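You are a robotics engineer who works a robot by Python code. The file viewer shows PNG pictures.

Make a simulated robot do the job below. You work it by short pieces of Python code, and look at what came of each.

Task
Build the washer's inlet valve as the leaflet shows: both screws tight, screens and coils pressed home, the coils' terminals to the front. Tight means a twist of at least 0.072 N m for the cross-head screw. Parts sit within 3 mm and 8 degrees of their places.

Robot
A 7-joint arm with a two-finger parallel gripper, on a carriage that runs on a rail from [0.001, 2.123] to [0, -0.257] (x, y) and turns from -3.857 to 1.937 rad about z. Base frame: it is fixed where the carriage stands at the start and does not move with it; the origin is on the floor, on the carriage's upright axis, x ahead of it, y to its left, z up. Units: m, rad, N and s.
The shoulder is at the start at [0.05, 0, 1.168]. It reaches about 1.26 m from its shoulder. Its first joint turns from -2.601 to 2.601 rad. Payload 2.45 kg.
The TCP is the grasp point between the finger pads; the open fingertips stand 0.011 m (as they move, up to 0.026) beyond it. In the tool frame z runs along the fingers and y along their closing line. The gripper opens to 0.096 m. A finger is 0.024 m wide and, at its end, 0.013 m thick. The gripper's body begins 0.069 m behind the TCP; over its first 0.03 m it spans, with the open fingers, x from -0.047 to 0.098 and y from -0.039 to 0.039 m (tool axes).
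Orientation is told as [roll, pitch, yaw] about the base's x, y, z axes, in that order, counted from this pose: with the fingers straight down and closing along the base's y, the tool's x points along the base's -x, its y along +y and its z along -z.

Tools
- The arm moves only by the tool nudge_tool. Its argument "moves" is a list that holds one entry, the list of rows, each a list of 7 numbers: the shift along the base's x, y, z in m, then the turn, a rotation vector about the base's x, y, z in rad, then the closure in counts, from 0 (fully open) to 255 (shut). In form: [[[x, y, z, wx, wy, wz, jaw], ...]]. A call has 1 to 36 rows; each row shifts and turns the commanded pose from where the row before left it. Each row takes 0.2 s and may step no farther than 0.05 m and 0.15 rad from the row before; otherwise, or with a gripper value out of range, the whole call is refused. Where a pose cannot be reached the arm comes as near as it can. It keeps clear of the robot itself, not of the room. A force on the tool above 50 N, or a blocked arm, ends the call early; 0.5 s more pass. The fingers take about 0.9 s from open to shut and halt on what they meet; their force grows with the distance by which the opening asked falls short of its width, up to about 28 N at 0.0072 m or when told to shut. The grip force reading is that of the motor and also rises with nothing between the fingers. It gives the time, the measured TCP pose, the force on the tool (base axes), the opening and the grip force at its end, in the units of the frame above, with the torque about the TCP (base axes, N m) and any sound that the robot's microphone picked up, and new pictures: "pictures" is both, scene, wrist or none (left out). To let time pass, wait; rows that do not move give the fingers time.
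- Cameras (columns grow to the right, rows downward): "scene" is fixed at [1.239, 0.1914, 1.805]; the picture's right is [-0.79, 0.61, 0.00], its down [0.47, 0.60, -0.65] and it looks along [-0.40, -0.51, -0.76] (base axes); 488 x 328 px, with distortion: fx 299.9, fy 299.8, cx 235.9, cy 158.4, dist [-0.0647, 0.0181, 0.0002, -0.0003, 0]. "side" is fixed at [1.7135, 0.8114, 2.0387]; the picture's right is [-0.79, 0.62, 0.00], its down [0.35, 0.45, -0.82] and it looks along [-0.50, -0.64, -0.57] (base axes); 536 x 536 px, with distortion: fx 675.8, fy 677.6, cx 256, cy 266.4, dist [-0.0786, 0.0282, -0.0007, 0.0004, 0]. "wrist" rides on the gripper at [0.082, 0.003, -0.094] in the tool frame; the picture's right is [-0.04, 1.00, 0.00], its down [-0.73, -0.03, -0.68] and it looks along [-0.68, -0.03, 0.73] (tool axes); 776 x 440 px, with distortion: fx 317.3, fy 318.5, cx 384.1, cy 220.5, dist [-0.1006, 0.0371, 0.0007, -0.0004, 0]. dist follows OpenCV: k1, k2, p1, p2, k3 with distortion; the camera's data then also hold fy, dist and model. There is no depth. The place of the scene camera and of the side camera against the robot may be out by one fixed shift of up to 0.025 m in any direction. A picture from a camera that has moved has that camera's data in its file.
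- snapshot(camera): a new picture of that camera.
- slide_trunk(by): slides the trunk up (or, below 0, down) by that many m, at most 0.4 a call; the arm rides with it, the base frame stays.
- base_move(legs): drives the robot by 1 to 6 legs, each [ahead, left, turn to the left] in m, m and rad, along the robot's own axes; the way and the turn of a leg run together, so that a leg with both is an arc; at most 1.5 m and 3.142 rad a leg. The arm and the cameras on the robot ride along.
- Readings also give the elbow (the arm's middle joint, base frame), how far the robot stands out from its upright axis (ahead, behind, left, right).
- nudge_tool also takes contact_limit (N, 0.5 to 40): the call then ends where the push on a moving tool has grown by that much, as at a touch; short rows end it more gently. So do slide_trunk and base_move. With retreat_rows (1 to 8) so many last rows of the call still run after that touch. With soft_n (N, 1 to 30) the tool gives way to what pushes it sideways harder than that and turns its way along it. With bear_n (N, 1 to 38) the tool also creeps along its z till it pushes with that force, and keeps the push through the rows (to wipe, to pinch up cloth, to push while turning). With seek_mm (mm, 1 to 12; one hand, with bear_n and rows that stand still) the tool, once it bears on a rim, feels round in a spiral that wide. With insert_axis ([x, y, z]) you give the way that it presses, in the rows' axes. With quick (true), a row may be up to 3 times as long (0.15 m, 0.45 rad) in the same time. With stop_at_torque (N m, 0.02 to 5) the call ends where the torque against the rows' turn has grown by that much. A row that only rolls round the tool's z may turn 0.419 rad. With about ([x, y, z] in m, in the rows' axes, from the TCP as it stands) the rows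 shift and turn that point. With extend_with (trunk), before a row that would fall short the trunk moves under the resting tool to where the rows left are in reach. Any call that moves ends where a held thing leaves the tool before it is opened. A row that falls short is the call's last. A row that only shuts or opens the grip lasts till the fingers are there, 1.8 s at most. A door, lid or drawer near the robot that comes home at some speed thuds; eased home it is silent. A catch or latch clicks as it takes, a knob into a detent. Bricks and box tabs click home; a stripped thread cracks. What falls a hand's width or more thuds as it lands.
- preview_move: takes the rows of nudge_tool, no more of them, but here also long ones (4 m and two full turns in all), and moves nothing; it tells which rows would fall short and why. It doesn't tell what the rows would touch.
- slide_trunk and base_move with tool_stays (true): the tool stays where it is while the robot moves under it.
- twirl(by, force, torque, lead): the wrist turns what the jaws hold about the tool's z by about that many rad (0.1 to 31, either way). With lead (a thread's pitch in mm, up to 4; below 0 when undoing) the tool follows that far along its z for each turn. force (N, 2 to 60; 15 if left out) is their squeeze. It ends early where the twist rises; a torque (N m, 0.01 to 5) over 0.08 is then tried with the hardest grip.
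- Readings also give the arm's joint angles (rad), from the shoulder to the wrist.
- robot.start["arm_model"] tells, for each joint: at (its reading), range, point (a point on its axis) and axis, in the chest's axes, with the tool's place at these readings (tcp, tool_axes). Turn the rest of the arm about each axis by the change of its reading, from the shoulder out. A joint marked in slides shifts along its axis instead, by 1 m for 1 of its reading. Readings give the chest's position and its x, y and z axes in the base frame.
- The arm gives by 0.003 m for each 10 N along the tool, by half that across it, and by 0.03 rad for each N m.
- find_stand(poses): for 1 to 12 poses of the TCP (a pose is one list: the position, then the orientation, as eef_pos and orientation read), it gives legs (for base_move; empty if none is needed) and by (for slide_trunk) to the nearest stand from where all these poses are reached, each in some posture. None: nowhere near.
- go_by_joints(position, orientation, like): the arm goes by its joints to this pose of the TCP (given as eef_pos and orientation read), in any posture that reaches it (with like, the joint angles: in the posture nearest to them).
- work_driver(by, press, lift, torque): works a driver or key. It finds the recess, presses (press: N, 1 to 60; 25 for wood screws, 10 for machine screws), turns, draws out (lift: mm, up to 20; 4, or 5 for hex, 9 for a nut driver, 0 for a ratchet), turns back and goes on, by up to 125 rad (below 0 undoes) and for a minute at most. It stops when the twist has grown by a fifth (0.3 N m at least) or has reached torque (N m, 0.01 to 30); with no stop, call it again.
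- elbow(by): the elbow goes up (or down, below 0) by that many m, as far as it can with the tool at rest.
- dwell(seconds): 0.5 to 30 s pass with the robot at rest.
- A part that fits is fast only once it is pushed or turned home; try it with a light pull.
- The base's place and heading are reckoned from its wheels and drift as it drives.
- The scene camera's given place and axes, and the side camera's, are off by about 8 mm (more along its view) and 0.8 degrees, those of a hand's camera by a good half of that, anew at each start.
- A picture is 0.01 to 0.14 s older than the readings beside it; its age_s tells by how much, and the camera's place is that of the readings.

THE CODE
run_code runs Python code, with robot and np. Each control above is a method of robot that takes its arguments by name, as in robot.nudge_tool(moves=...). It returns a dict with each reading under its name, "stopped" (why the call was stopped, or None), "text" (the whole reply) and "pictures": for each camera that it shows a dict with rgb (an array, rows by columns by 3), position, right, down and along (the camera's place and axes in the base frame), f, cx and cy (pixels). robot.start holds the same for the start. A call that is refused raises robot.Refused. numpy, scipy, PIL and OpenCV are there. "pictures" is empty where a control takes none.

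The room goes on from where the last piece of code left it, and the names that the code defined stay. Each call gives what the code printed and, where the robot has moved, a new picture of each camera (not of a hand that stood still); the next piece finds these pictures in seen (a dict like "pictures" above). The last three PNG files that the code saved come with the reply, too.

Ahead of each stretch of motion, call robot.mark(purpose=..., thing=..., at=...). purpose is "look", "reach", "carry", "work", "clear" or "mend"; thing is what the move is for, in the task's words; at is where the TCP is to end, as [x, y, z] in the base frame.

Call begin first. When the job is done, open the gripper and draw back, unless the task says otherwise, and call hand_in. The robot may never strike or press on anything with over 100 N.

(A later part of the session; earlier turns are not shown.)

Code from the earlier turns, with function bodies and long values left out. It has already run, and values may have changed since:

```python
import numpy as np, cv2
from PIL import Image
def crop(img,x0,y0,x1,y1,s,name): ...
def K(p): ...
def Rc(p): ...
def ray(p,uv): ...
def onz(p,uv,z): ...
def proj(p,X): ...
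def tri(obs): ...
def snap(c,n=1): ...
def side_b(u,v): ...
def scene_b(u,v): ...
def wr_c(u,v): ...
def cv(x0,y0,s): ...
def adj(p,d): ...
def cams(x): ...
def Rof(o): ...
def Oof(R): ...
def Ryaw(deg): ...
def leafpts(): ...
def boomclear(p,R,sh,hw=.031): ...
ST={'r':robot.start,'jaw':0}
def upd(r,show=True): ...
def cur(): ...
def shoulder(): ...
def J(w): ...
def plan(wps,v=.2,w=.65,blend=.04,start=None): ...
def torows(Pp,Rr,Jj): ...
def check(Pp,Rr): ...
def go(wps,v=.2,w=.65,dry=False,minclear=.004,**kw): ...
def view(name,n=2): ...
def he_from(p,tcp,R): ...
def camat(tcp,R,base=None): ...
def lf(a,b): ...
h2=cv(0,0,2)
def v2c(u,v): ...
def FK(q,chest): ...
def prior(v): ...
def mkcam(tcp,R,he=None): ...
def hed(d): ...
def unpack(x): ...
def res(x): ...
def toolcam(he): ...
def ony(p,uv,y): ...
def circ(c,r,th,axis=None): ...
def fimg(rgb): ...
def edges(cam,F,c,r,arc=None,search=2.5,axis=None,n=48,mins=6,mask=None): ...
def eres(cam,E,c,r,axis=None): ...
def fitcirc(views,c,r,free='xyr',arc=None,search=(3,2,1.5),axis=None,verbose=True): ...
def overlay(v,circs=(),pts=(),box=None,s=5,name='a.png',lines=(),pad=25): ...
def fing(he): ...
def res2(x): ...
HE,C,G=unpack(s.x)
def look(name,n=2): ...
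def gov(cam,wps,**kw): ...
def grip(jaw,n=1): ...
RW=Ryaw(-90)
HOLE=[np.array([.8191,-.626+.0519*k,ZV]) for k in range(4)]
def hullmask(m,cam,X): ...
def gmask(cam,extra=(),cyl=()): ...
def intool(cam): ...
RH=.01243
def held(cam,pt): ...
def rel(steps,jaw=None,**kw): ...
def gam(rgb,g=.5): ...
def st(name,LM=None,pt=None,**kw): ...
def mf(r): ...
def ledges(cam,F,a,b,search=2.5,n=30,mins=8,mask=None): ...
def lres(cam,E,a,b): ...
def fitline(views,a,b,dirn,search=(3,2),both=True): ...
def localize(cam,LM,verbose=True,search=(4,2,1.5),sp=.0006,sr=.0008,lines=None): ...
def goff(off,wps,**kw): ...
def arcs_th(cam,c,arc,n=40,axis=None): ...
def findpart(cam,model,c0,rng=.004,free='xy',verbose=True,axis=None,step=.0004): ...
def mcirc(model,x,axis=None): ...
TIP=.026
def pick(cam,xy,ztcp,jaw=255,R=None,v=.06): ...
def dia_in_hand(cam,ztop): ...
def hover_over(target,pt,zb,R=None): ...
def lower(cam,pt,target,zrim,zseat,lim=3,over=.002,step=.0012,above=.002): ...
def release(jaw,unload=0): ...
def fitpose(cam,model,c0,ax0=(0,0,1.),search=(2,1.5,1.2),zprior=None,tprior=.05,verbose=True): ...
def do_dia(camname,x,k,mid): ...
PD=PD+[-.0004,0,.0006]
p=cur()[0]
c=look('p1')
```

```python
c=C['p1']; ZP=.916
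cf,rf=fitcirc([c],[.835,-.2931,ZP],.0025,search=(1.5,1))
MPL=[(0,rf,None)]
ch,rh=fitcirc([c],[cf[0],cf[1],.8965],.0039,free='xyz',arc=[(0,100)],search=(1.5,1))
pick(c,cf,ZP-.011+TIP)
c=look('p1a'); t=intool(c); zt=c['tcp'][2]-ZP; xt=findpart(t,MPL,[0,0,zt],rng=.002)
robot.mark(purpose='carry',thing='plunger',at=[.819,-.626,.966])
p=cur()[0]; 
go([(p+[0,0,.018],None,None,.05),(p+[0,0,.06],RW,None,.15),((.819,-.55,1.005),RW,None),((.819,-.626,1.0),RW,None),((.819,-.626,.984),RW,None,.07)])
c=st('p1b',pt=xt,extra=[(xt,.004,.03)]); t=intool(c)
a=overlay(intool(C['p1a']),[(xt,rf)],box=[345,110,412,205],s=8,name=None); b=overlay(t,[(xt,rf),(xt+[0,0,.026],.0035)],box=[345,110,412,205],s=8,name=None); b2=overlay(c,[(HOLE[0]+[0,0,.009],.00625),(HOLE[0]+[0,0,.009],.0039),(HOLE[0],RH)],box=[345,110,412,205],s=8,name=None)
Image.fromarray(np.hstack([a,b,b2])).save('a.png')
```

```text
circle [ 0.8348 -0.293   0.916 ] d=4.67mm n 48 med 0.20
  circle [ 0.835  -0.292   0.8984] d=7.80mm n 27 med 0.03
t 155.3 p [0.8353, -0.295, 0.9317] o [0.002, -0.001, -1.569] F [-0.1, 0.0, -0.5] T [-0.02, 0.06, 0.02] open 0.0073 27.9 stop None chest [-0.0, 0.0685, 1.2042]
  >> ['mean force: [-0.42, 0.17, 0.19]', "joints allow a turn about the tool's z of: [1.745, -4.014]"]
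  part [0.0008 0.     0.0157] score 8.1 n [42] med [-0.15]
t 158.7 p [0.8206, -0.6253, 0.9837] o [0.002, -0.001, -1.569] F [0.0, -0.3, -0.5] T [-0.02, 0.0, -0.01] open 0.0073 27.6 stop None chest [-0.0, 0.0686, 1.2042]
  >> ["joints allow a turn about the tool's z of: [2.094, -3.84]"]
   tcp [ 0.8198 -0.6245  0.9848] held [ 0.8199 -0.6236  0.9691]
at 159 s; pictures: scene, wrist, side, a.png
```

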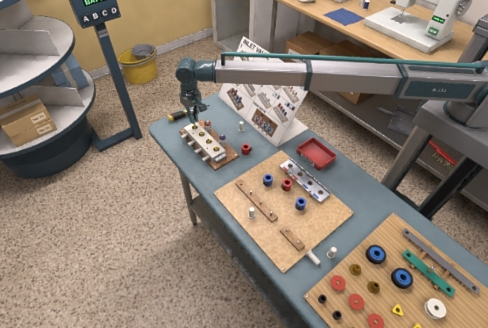

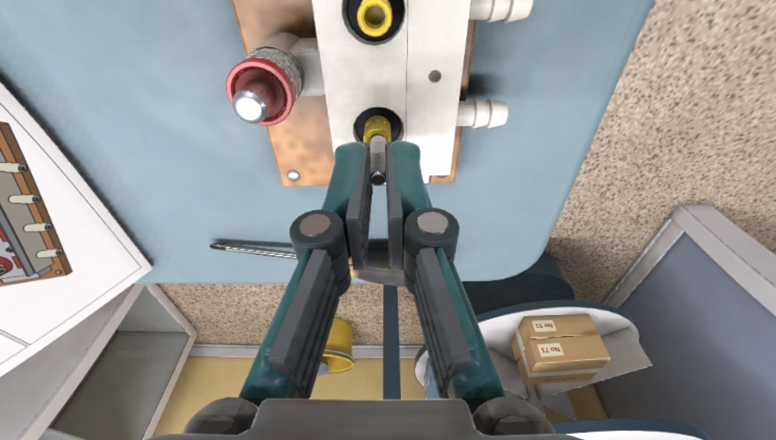

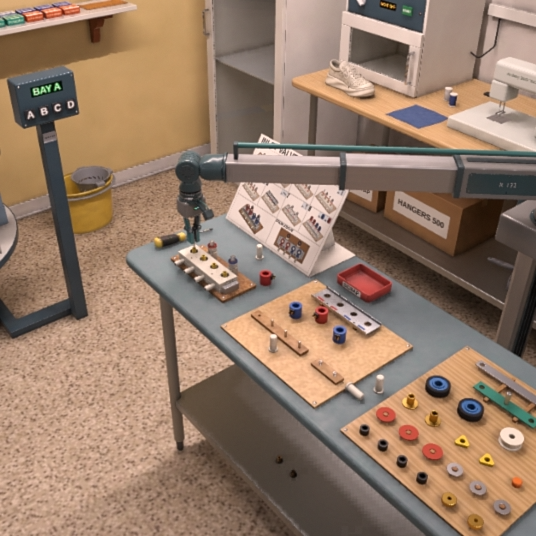

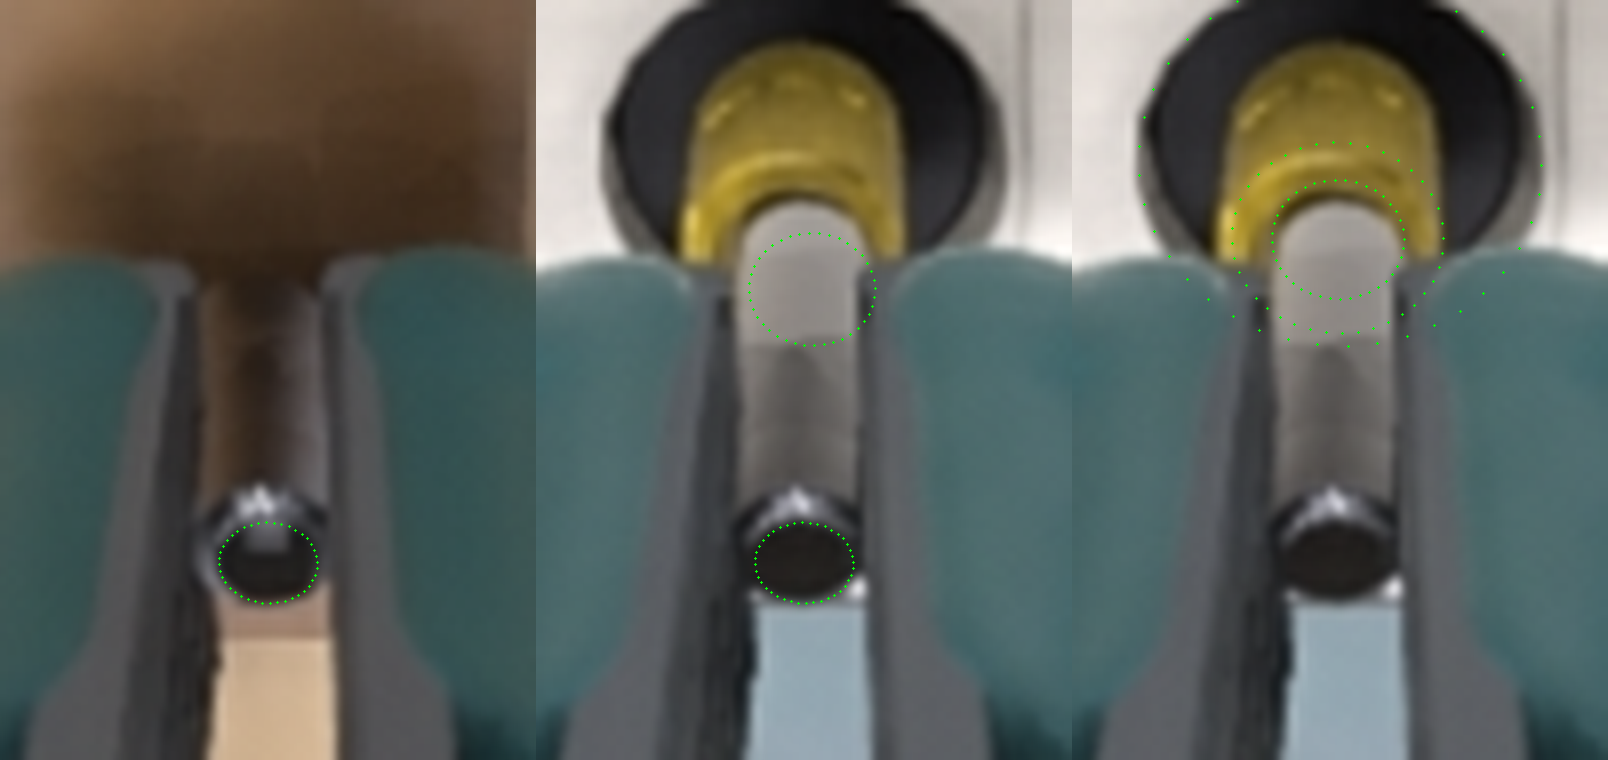

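```python
c=C['p1b']; t=intool(c)
# width profile of the pin along its length
F=c['F']; 
for v_ in range(136,147,2):
    row=F[v_,362:394]; g=np.linalg.norm(np.diff(row,axis=0),axis=1); print(v_,np.round(g).astype(int))
for L_ in (.027,.029,.031):
    fitcirc([t],xt+[0,0,L_],.0035,free='xy',arc=[(0,95)],search=(4,2,1.5))
c['mask']=None
for k in (0,1):
    findpart(c,[(0,.00625,[(0,90)] if k==0 else None),(0,.0039,[(0,50)] if k==0 else None)],HOLE[k]+[0,0,.009],rng=.0012)
vs=[C[k] for k in ['d4f','d3c','d2b','p1b']]
for v in vs: v['mask']=None
fitcirc([C['p1b'],C['d4f'],C['d3c']],HOLE[1]+[0,0,.009],.0039,free='xyzr',search=(2,1.5,1))
fitcirc([C['d4f'],C['d3c'],C['d2b']],HOLE[0]+[0,0,.009],.0039,free='xyzr',search=(2,1.5,1))
```

```text
136 [85 87 25 30  5  6 10 33 52 15 46 49 41 17  4  3  5  4 20 37 32 16 12  7
  2 16 18 29 64 24  6]
138 [104  82  31  28  22  22  18  17  33  68  34   2   6   5   3   3   0   1
   1   3   7  22  60  35  15  17  20  23  75  32   8]
140 [104  66  15  19  46  18  15  25  69  29   4   6   4   3   4   2   2   1
   0   2   2   4  30  64  18  20  12  23  68  31   7]
142 [37 34  5 15 33  6 17 35 48 10  5  8  6  4  4  2  1  3  3  3  3  3 15 42
 37  4  4  9 12 17 20]
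144 [ 5 27 18  5  3  5 20 60 34  3  5  6  6  5  3  1  1  1  3  5  4 11 58 29
  2  4  7 17 13  8 10]
146 [14 10 16  8  9  9 25 63 29  2  7  6  5  4  3  2  1  1  4  3  7 15 83 20
 19 11 14  6  7  8  3]
  circle [ 0.0021 -0.0004  0.0427] d=7.00mm n 25 med 0.07
  circle [ 0.0011 -0.0005  0.0447] d=7.00mm n 25 med 0.06
  circle [ 0.     -0.0006  0.0467] d=7.00mm n 25 med 0.07
  part [ 0.819  -0.6275  0.933 ] score 6.7 n [14, 13] med [0.2, -0.1]
  part [ 0.8198 -0.5747  0.933 ] score 9.1 n [33, 48] med [0.75, 0.07]
  circle [ 0.8198 -0.5746  0.9336] d=7.74mm n 144 med 0.15
  circle [ 0.8185 -0.6261  0.9337] d=7.30mm n 144 med 0.23
at 159 s; pictures: none, as the robot has not moved
```

```python
ZH=.9336; HUB=[np.array([.8188,-.6266,ZH]),np.array([.8198,-.5746,ZH]),np.array([.8196,-.5222,ZH]),np.array([.8198,-.4704,ZH])]
PP=np.array([.0007,-.0005,.0455]); c=C['p1b']; print(held(c,PP)-HUB[0])
r=lower(c,PP,HUB[0],ZH,ZH-.012,lim=3,over=.002,step=.0015)
c=st('p1c',pt=PP,extra=[(xt,.004,.03)])
overlay(c,[(HUB[0],.00625),(HUB[0],.0039),(HOLE[0],RH)],box=[335,100,422,205],s=8)
```

```text
[0.00059078 0.00282738 0.00568336]
t 160.6 p [0.8185, -0.6279, 0.9768] o [0.002, -0.001, -1.569] F [0.6, -0.3, -0.8] T [-0.02, -0.01, -0.02] open 0.0073 27.7 stop stopped in row 7: the force on the tool changed by as much as was asked; the commanded pose now lies on the row's line, as far along as the tool got chest [-0.0001, 0.0686, 1.2041]
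  >> ["joints allow a turn about the tool's z of: [2.094, -3.84]", "stopped in row 7: the force on the tool changed by as much as was asked; the commanded pose now lies on the row's line, as far along as the tool got"]
   tcp [ 0.818  -0.6277  0.9773] held [ 0.8176 -0.627   0.9318]
a.png box [335, 100, 422, 205] s 8
at 161 s; pictures: scene, wrist, side, a.png
```

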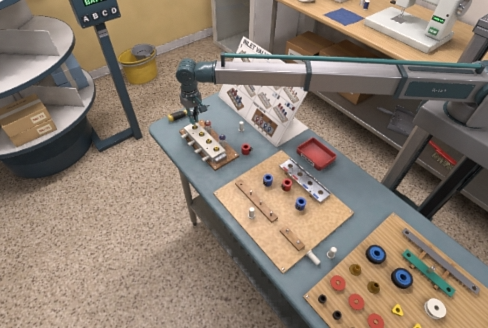

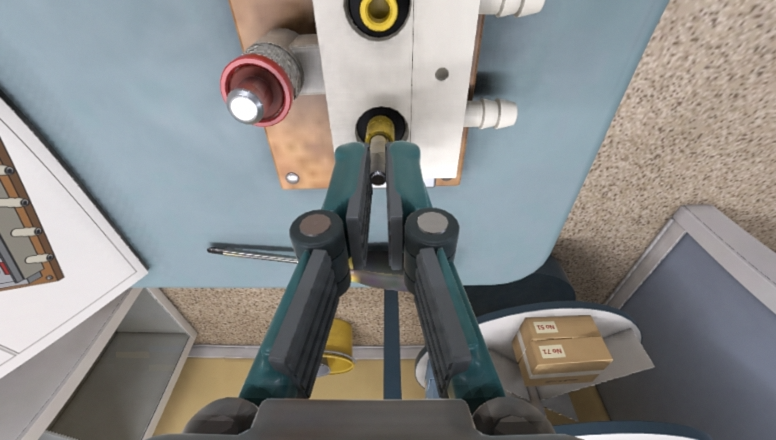

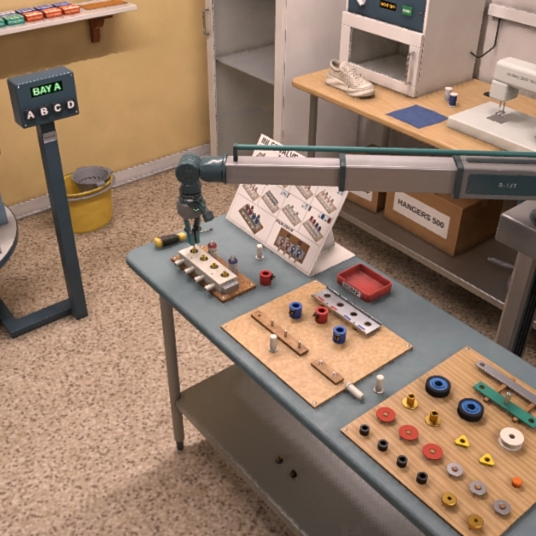

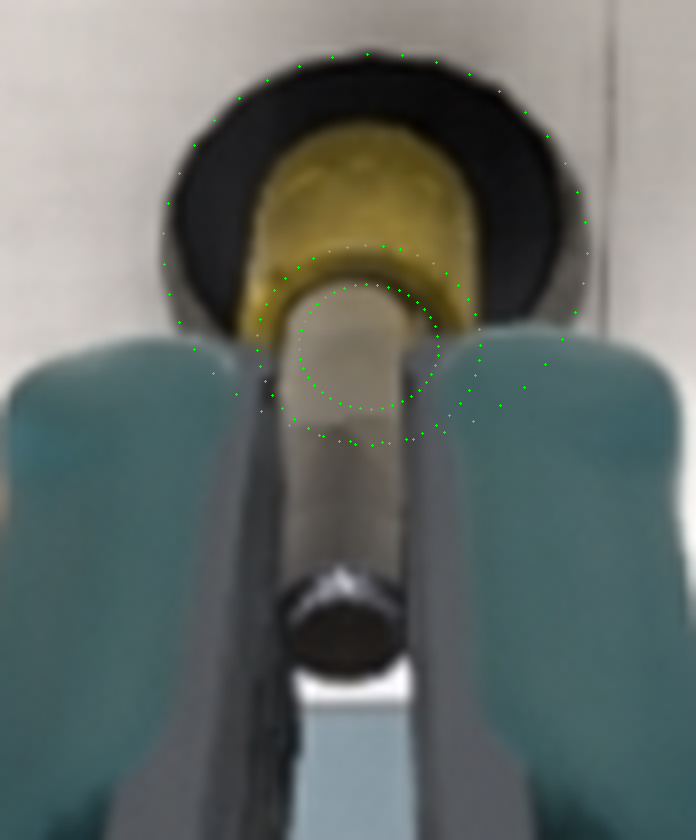

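```python
r=rel([((.0012,.0001,0),1),((0,0,-.012),8)],contact_limit=4)
c=st('p1d',pt=PP,extra=[(xt,.004,.03)])
overlay(c,[(HUB[0],.00625),(HUB[0],.0039),(HOLE[0],RH)],box=[335,100,422,205],s=8)
```

```text
t 163.2 p [0.8191, -0.6287, 0.9683] o [0.004, -0.001, -1.569] F [0.2, 0.2, 0.9] T [0.01, -0.01, -0.02] open 0.0073 27.7 stop stopped in row 9: the force on the tool changed by as much as was asked; the commanded pose now lies on the row's line, as far along as the tool got chest [-0.0001, 0.0686, 1.2041]
  >> ["joints allow a turn about the tool's z of: [2.094, -3.84]", "stopped in row 9: the force on the tool changed by as much as was asked; the commanded pose now lies on the row's line, as far along as the tool got"]
   tcp [ 0.8188 -0.6278  0.9691] held [ 0.8184 -0.6271  0.9236]
a.png box [335, 100, 422, 205] s 8
at 163 s; pictures: scene, wrist, side, a.png
```

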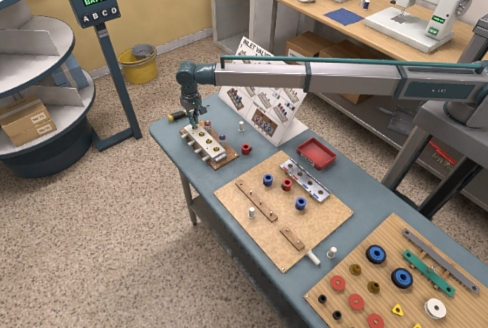

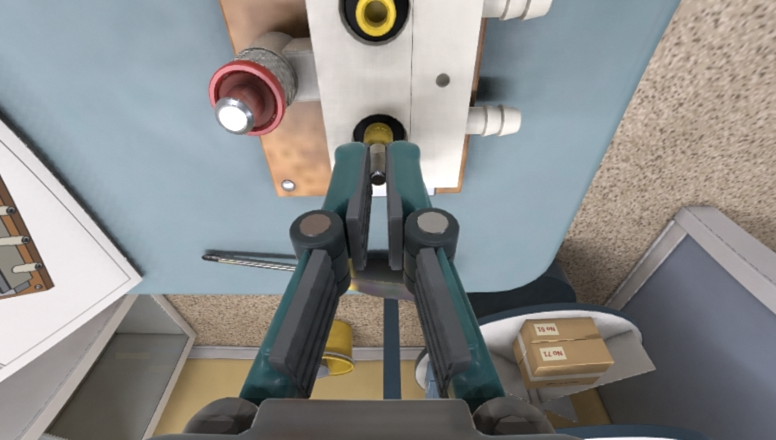

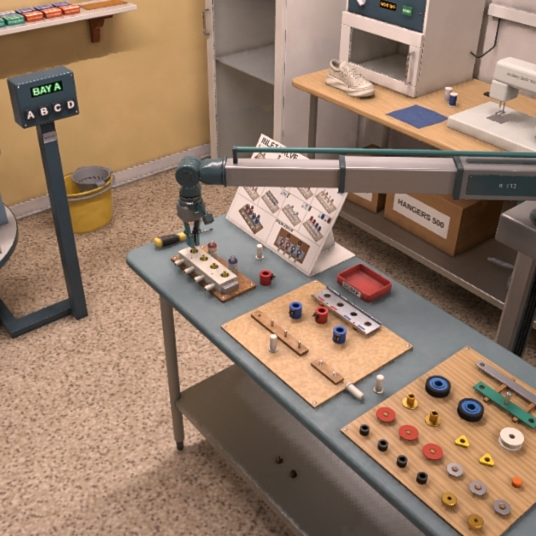

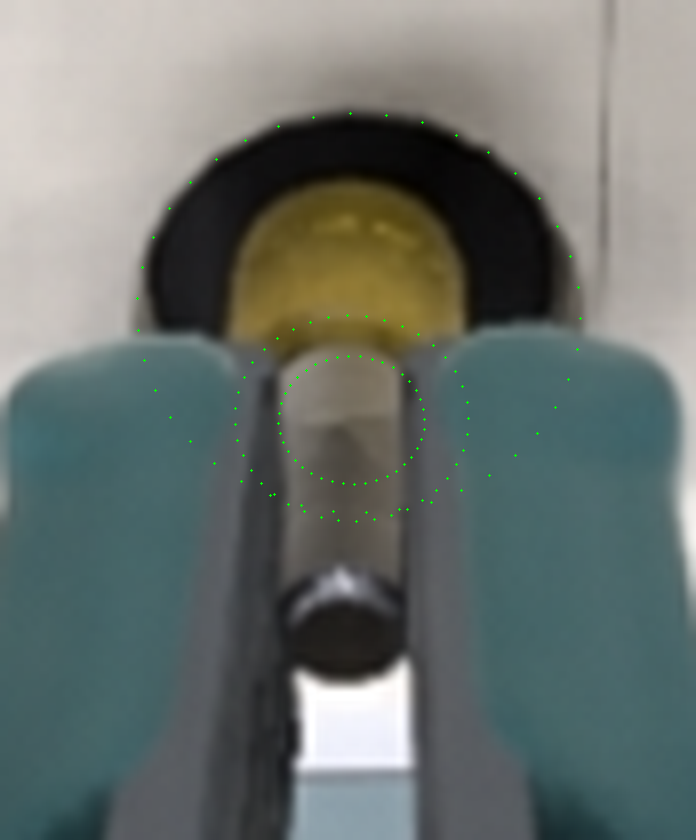

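```python
def plunger_fetch(name,y,k):
    robot.mark(purpose='clear',thing='plunger',at=[*map(float,cur()[0][:2]),1.0])
    release(205)
    robot.mark(purpose='reach',thing='plunger',at=[.835,y,.931])
    p=cur()[0]
    go([(p+[0,0,.03],RW,None,.12),((.83,-.42,1.0),RW,None),((.835,y,.985),RW,200),((.835,y,.958),RW,None,.1)])
    c=look(name); gmask(c); cf=findpart(c,MPL,[.835,y,ZP],rng=.003)
    assert np.linalg.norm(cf[:2]-[.835,y])<.003
    pick(c,cf,ZP-.011+TIP)
    c=look(name+'a'); t=intool(c); zt=c['tcp'][2]-ZP; xt=findpart(t,MPL,[0,0,zt],rng=.002)
    robot.mark(purpose='carry',thing='plunger',at=[.819,float(HUB[k][1]),.969])
    p=cur()[0]; h=hover_over(HUB[k],xt+[0,-.0004,.0298],ZH+.005)
    go([(p+[0,0,.018],None,None,.05),(p+[0,0,.065],RW,None,.15),((.822,h[1]+.06,1.015),RW,None),((h[0],h[1],1.008),RW,None),(h,RW,None,.07)])
    c=st(name+'b',pt=xt,extra=[(xt,.004,.03)],cyl=[(HUB[j],.005,.022) for j in range(k)]); t=intool(c)
    pb,_=fitcirc([t],xt+[0,-.0003,.0298],.0035,free='xy',arc=[(0,95)],search=(3,2,1.5))
    c['mask']=None; hb=findpart(c,[(0,.00625,[(0,90)]),(0,.0039,[(0,50)]),(-.0138,.0067,[(0,70)])],HUB[k],rng=.001)
    print('offset',(held(c,pb)-HUB[k]).round(4))
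    a=overlay(t,[(xt,rf),(pb,.0035)],box=[345,100,412,205],s=8,name=None); b=overlay(c,[(HUB[k],.00625),(HUB[k],.0039),(HOLE[k],RH)],box=[345,100,412,205],s=8,name=None)
    Image.fromarray(np.hstack([a,b])).save('a.png'); return c,xt,pb
c,xt,PP=plunger_fetch('p2',-.2393,1)
```

```text
t 163.9 p [0.8191, -0.6286, 0.9682] o [0.002, -0.001, -1.569] F [0.8, 0.3, -0.1] T [0.02, 0.01, 0.0] open 0.0188 0.0 stop None chest [-0.0, 0.0685, 1.2042]
  >> ['mean force: [-0.14, -0.28, -0.04]', "joints allow a turn about the tool's z of: [2.094, -3.84]"]
t 167.2 p [0.8349, -0.239, 0.9589] o [-0.002, -0.002, -1.576] F [-0.3, -0.4, 0.0] T [0.01, 0.0, -0.02] open 0.0199 0.1 stop None chest [-0.0, 0.0685, 1.2042]
  >> ["joints allow a turn about the tool's z of: [1.745, -4.189]"]
  part [ 0.8339 -0.2391  0.916 ] score 11.0 n [46] med [-0.01]
t 169.1 p [0.8353, -0.2399, 0.9283] o [-0.002, -0.002, -1.576] F [-0.1, -0.6, -0.7] T [0.01, 0.03, -0.01] open 0.0073 27.5 stop None chest [-0.0, 0.0685, 1.2042]
  >> ['mean force: [0.08, -0.16, 0.09]', "joints allow a turn about the tool's z of: [1.745, -4.189]"]
  part [ 0.     -0.0002  0.0135] score 7.7 n [47] med [-0.07]
t 172.7 p [0.8186, -0.5733, 0.9846] o [0.0, 0.007, -1.569] F [0.3, -1.1, 0.8] T [0.0, -0.02, -0.02] open 0.0073 27.4 stop None chest [-0.0, 0.0685, 1.2042]
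  >> ["joints allow a turn about the tool's z of: [2.094, -3.84]"]
   tcp [ 0.8193 -0.5733  0.9851] held [ 0.819  -0.5731  0.9716]
  circle [-0.0001 -0.      0.0433] d=7.00mm n 19 med 0.10
  part [ 0.8196 -0.5745  0.9336] score 6.7 n [15, 13, 17] med [0.41, -0.09, -0.05]
offset [-0.0006  0.0016  0.0082]
at 173 s; pictures: scene, wrist, side, a.png
```

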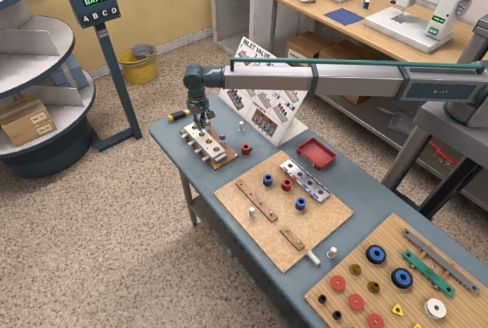

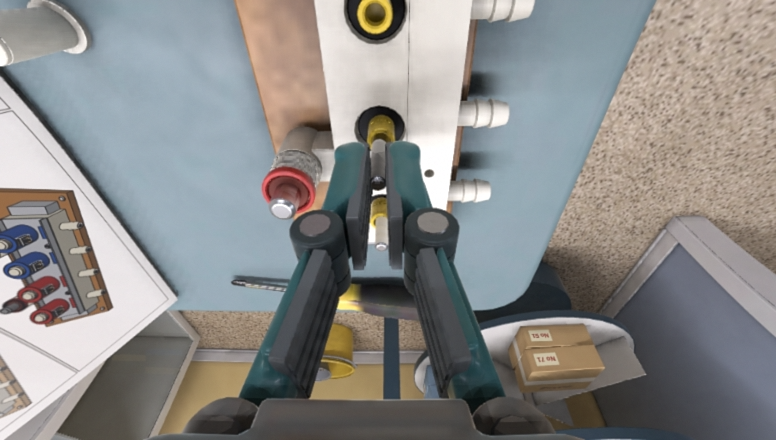

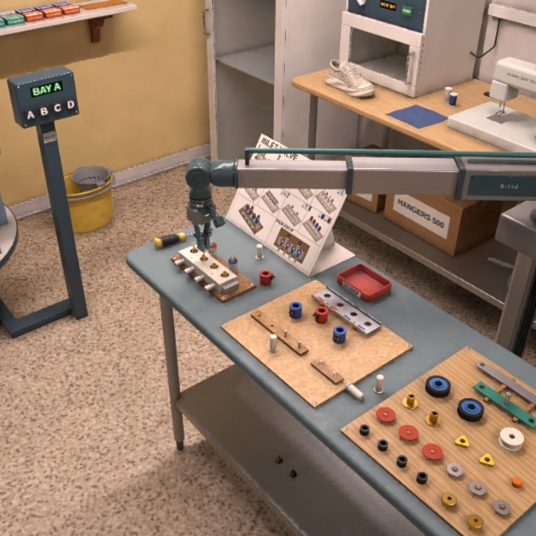

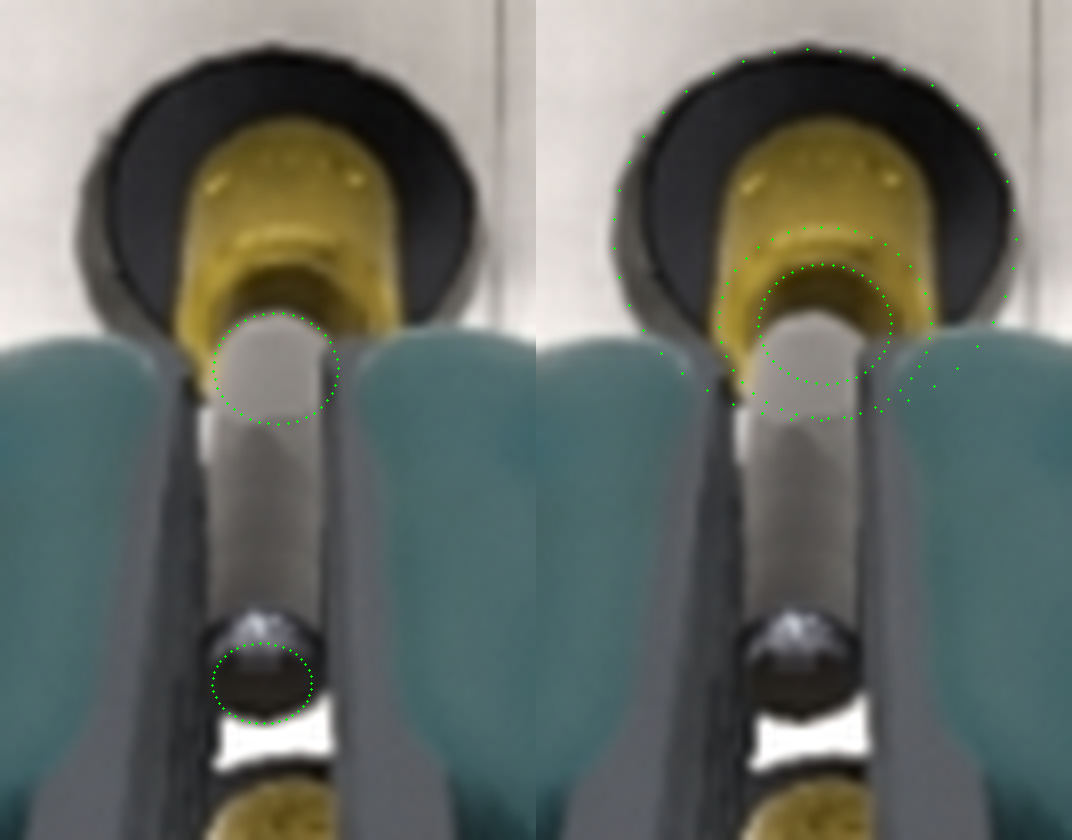

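```python
def seek(n=5,mm=2): return upd(robot.nudge_tool(moves=[[[0,0,0,0,0,0,ST['jaw']]]*3],bear_n=n,seek_mm=mm))
def plunger_set(name,c,xt,PP,k):
    kw=dict(pt=PP,extra=[(xt,.004,.03)],cyl=[(HUB[j],.005,.022) for j in range(k)])
    r=lower(c,PP,HUB[k],ZH,ZH-.010,lim=5,over=.002,step=.0016,above=.001)
    c=st(name+'c',**kw); b=held(c,PP)
    if b[2]>ZH-.005:
        d=HUB[k]-b; print('caught, off',d.round(4))
        r=rel([((d[0],d[1],0),1),((0,0,-.012),8)],contact_limit=5); c=st(name+'d',**kw)
    overlay(c,[(HUB[k],.00625),(HOLE[k],RH)],box=[335,100,422,205],s=6,name='b.png'); return held(c,PP)[2]
z=plunger_set('p2',c,xt,PP,1)
if z<.9250:
    c,xt,PP=plunger_fetch('p3',-.1854,2)
```

```text
t 175.1 p [0.8193, -0.5769, 0.9656] o [0.001, 0.005, -1.568] F [-0.1, -1.2, 3.6] T [-0.04, -0.02, 0.03] open 0.0073 27.7 stop None chest [-0.0002, 0.0687, 1.2043]
  >> ["joints allow a turn about the tool's z of: [2.094, -3.84]"]
   tcp [ 0.8196 -0.5756  0.9674] held [ 0.8197 -0.5754  0.924 ]
b.png box [335, 100, 422, 205] s 6
t 176.1 p [0.8193, -0.5768, 0.9656] o [0.001, 0.007, -1.57] F [0.8, 0.2, 0.3] T [0.02, -0.01, -0.01] open 0.0188 0.1 stop None chest [-0.0, 0.0686, 1.2042]
  >> ['mean force: [0.02, 0.36, 0.14]', "joints allow a turn about the tool's z of: [2.094, -3.84]"]
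t 179.4 p [0.8355, -0.1864, 0.9554] o [0.001, -0.001, -1.572] F [0.3, 0.1, -0.3] T [0.05, 0.0, 0.02] open 0.0199 0.1 stop None chest [-0.0, 0.0686, 1.2042]
  >> ["joints allow a turn about the tool's z of: [1.745, -4.189]"]
  part [ 0.8341 -0.1865  0.916 ] score 10.5 n [44] med [0.01]
t 181.1 p [0.8353, -0.1855, 0.9307] o [0.001, 0.0, -1.572] F [0.0, -0.3, 0.2] T [0.01, -0.01, 0.02] open 0.007 27.8 stop None chest [-0.0, 0.0685, 1.2042]
  >> ['mean force: [0.43, -0.04, 0.07]', "joints allow a turn about the tool's z of: [1.745, -4.189]"]
  part [ 0.0017 -0.0004  0.015 ] score 6.9 n [38] med [0.23]
t 184.7 p [0.821, -0.5243, 0.9847] o [0.001, 0.0, -1.572] F [0.8, -0.6, 0.7] T [0.02, 0.03, 0.03] open 0.007 27.7 stop None chest [-0.0, 0.0685, 1.2042]
  >> ["joints allow a turn about the tool's z of: [2.094, -3.84]"]
   tcp [ 0.8198 -0.5232  0.985 ] held [ 0.8195 -0.5215  0.97  ]
  circle [-0.0002 -0.0001  0.0448] d=7.00mm n 22 med 0.06
  part [ 0.819  -0.522   0.9336] score 6.8 n [12, 13, 19] med [0.15, 0.12, -0.19]
offset [ 0.0001 -0.0012  0.0066]
at 185 s; pictures: scene, wrist, side, b.png, a.png
```

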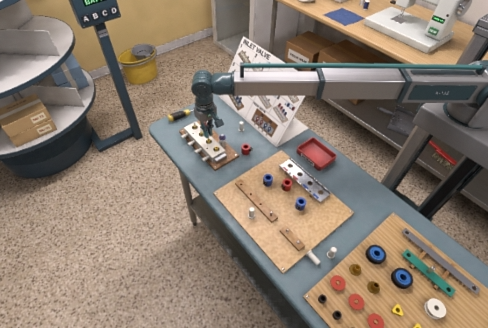

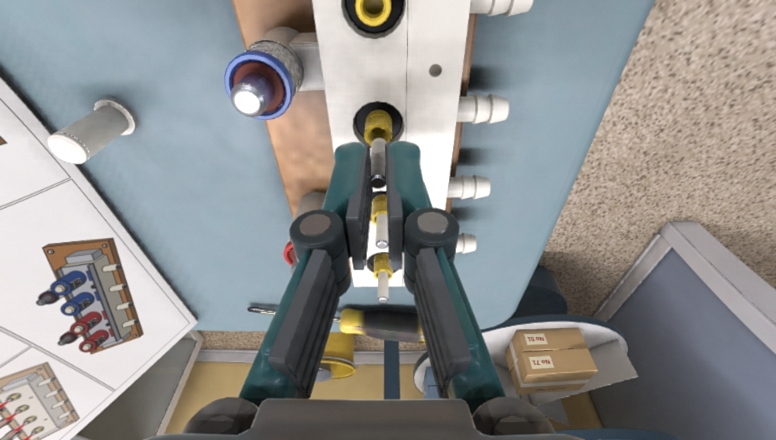

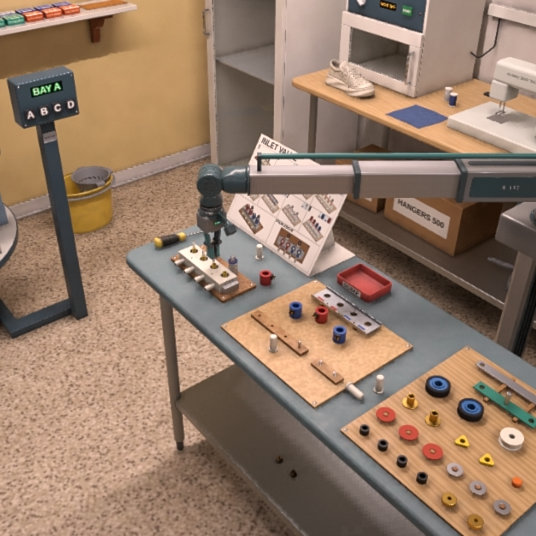

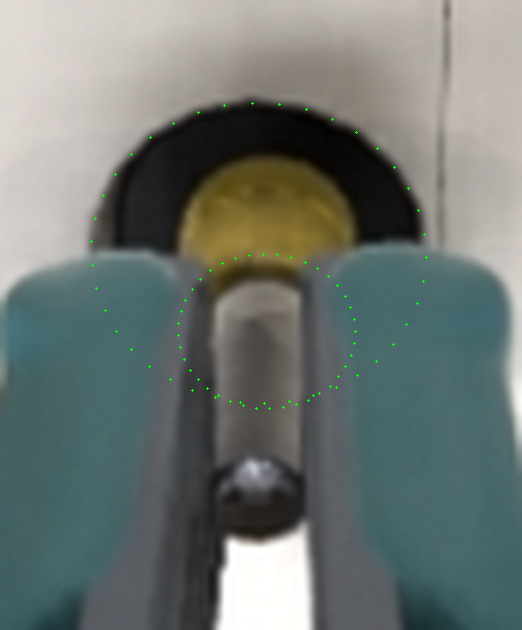

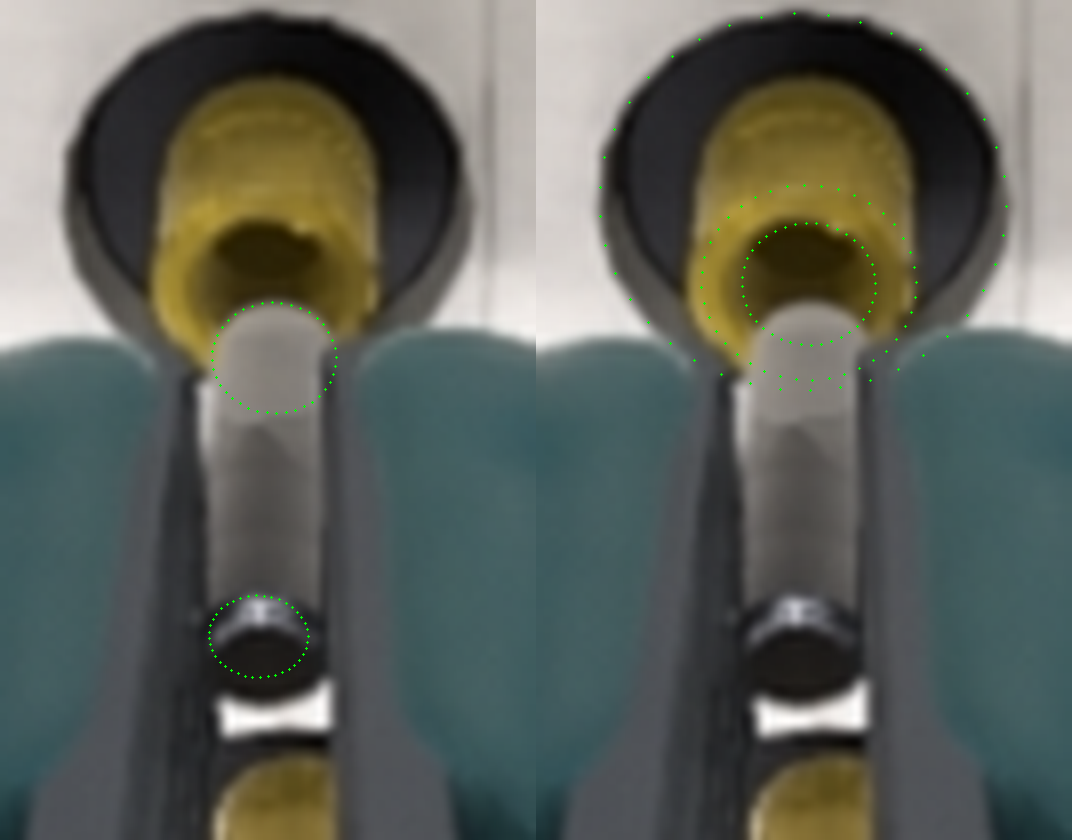

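```python
HUB[2]=np.array([.8192,-.5220,ZH])
z=plunger_set('p3',c,xt,PP,2)
if z<.9250:
    c,xt,PP=plunger_fetch('p4',-.1318,3)
```

```text
t 186.5 p [0.8193, -0.5224, 0.9774] o [0.001, 0.0, -1.572] F [-0.7, -1.0, 0.7] T [-0.01, -0.03, -0.04] open 0.007 27.5 stop stopped in row 7: the force on the tool changed by as much as was asked; the commanded pose now lies on the row's line, as far along as the tool got chest [-0.0001, 0.0686, 1.2041]
  >> ["joints allow a turn about the tool's z of: [2.094, -3.84]", "stopped in row 7: the force on the tool changed by as much as was asked; the commanded pose now lies on the row's line, as far along as the tool got"]
   tcp [ 0.8185 -0.5216  0.9777] held [ 0.8183 -0.5218  0.9329]
caught, off [ 0.0009 -0.0002  0.0007]
t 188.5 p [0.819, -0.5228, 0.9685] o [0.003, -0.001, -1.572] F [-0.1, -0.5, 5.2] T [-0.02, 0.01, -0.01] open 0.007 27.1 stop None chest [-0.0003, 0.0688, 1.2043]
  >> ["joints allow a turn about the tool's z of: [2.094, -3.84]"]
   tcp [ 0.8188 -0.5229  0.9688] held [ 0.8187 -0.5231  0.924 ]
b.png box [335, 100, 422, 205] s 6
t 189.8 p [0.819, -0.5229, 0.9682] o [0.001, 0.0, -1.572] F [1.4, 0.2, -0.2] T [0.01, 0.0, -0.01] open 0.0186 0.1 stop None chest [-0.0, 0.0685, 1.2042]
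  >> ['mean force: [-0.1, -0.4, 0.26]', "joints allow a turn about the tool's z of: [2.094, -3.84]"]
t 193.1 p [0.8357, -0.1316, 0.955] o [-0.005, -0.003, -1.571] F [0.5, -1.0, 0.6] T [0.01, 0.04, 0.02] open 0.02 0.1 stop None chest [-0.0, 0.0685, 1.2042]
  >> ["joints allow a turn about the tool's z of: [1.571, -4.189]"]
  part [ 0.8345 -0.1322  0.916 ] score 10.6 n [48] med [0.01]
t 195.0 p [0.8351, -0.1326, 0.9289] o [-0.005, -0.003, -1.569] F [-0.4, -0.4, -0.6] T [0.0, 0.01, 0.02] open 0.0073 27.2 stop None chest [-0.0, 0.0685, 1.2042]
  >> ['mean force: [0.0, 0.18, 0.19]', "joints allow a turn about the tool's z of: [1.571, -4.189]"]
  part [ 0.0014 -0.0003  0.0137] score 8.3 n [47] med [0.09]
t 198.7 p [0.8208, -0.4716, 0.9835] o [0.001, -0.004, -1.569] F [0.0, 0.2, -0.7] T [0.01, 0.0, 0.0] open 0.0073 27.6 stop None chest [-0.0, 0.0686, 1.2042]
  >> ["joints allow a turn about the tool's z of: [1.92, -3.84]"]
   tcp [ 0.8196 -0.4721  0.9843] held [ 0.8193 -0.4708  0.9706]
  circle [ 0.0006 -0.0001  0.0435] d=7.00mm n 22 med 0.09
  part [ 0.8193 -0.4697  0.9336] score 6.9 n [14, 13, 19] med [0.3, -0.01, -0.23]
offset [-0.0002 -0.0012  0.0072]
at 199 s; pictures: scene, wrist, side, b.png, a.png
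```

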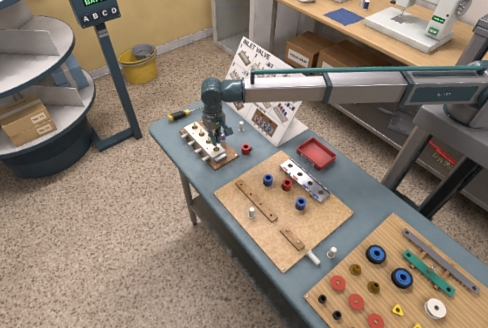

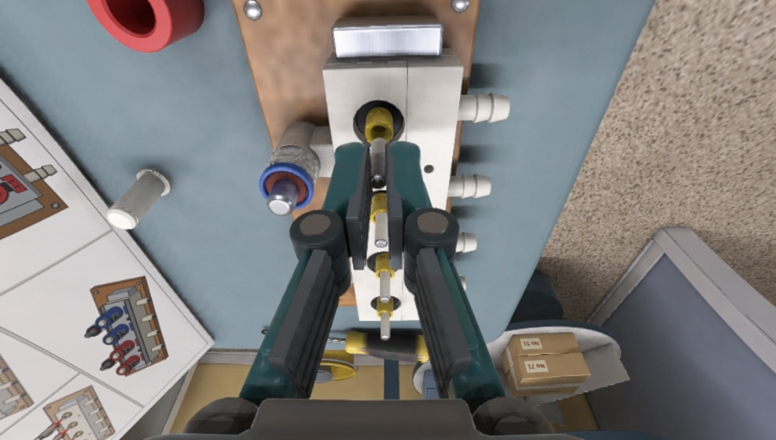

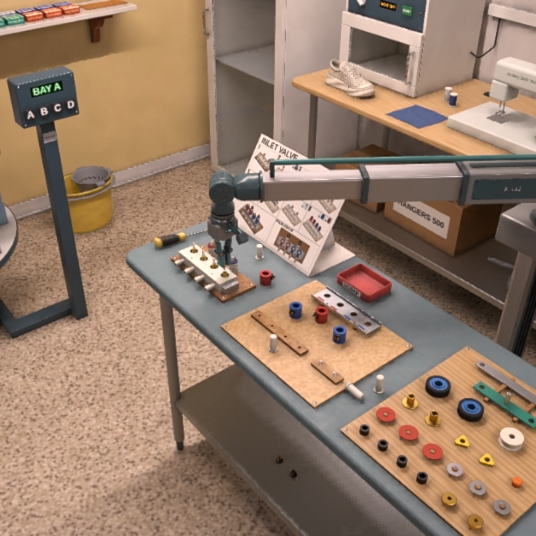

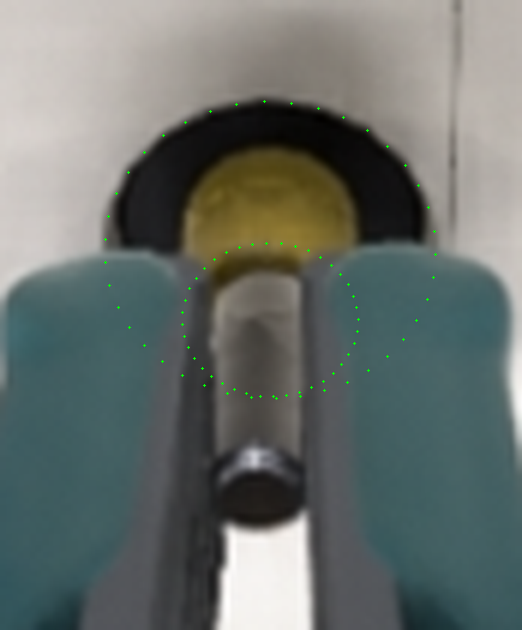

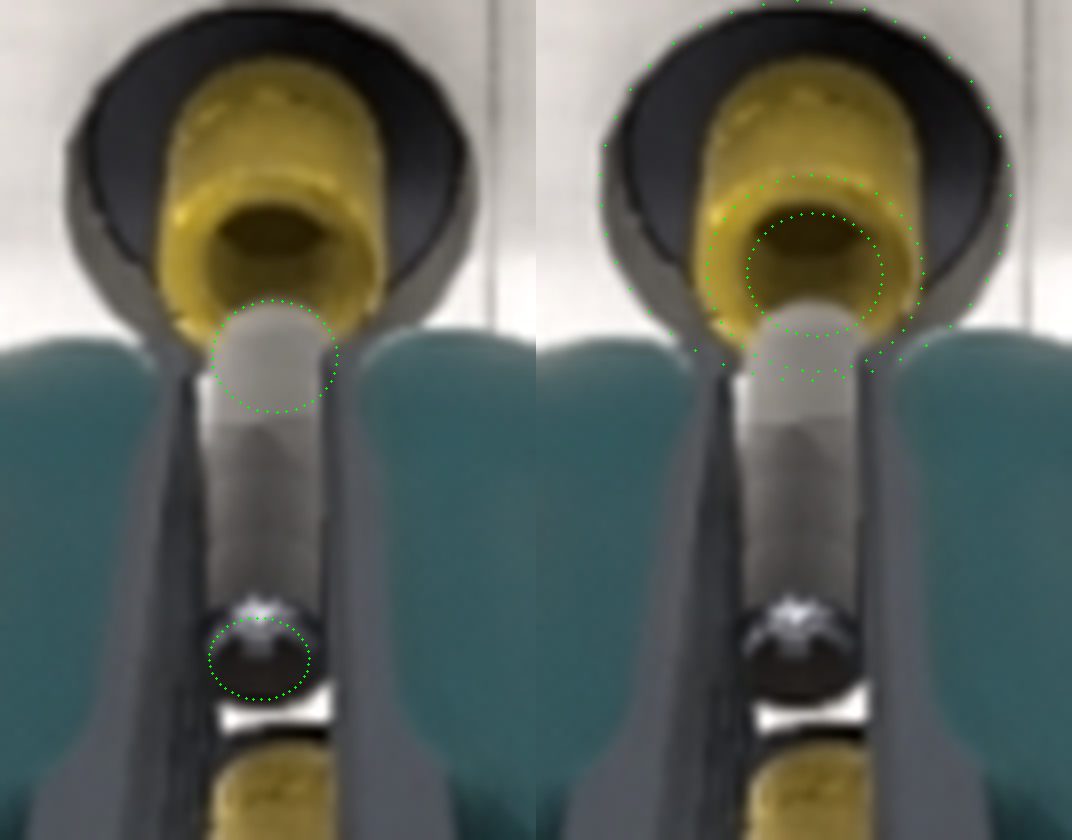

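```python
HUB[3]=np.array([.8197,-.4702,ZH])
z=plunger_set('p4',c,xt,PP,3); print(z)
# tube A from several views
vs=[C[k] for k in ['o1','h2','h2k','d4f','v2']]
for v in vs: v['mask']=None
ct,rt=fitcirc(vs,[.647,-.5287,.9265],.007,free='xyzr',search=(3,2,1.5))
cs,rs=fitcirc(vs,ct-[0,0,.002],.0088,free='zr',arc=[(180,70)],search=(2,1.5))
cb,rb=fitcirc(vs,[ct[0],ct[1],.881],.0118,free='zr',arc=[(0,80)],search=(2,1.5))
ims=[overlay(v,[(ct,rt),(cs,rs),(cb,rb)],s=6,pad=8,name=None) for v in vs[:3]]
H_=max(i.shape[0] for i in ims); Image.fromarray(np.hstack([np.pad(i,((0,H_-i.shape[0]),(0,0),(0,0))) for i in ims])).save('a.png')
```

```text
t 201.4 p [0.8204, -0.4719, 0.9671] o [0.002, -0.002, -1.569] F [0.5, 0.3, 3.8] T [0.01, -0.03, 0.02] open 0.0073 27.3 stop None chest [-0.0002, 0.0688, 1.2042]
  >> ["joints allow a turn about the tool's z of: [1.92, -3.84]"]
   tcp [ 0.8196 -0.4711  0.967 ] held [ 0.8196 -0.4706  0.9236]
b.png box [335, 100, 422, 205] s 6
0.9235867155990156
  circle [ 0.645  -0.5305  0.9225] d=15.44mm n 139 med 0.54
  circle [ 0.645  -0.5305  0.9195] d=19.11mm n 75 med 0.37
  circle [ 0.645  -0.5305  0.8797] d=24.01mm n 63 med 0.45
at 201 s; pictures: scene, wrist, side, b.png, a.png
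```

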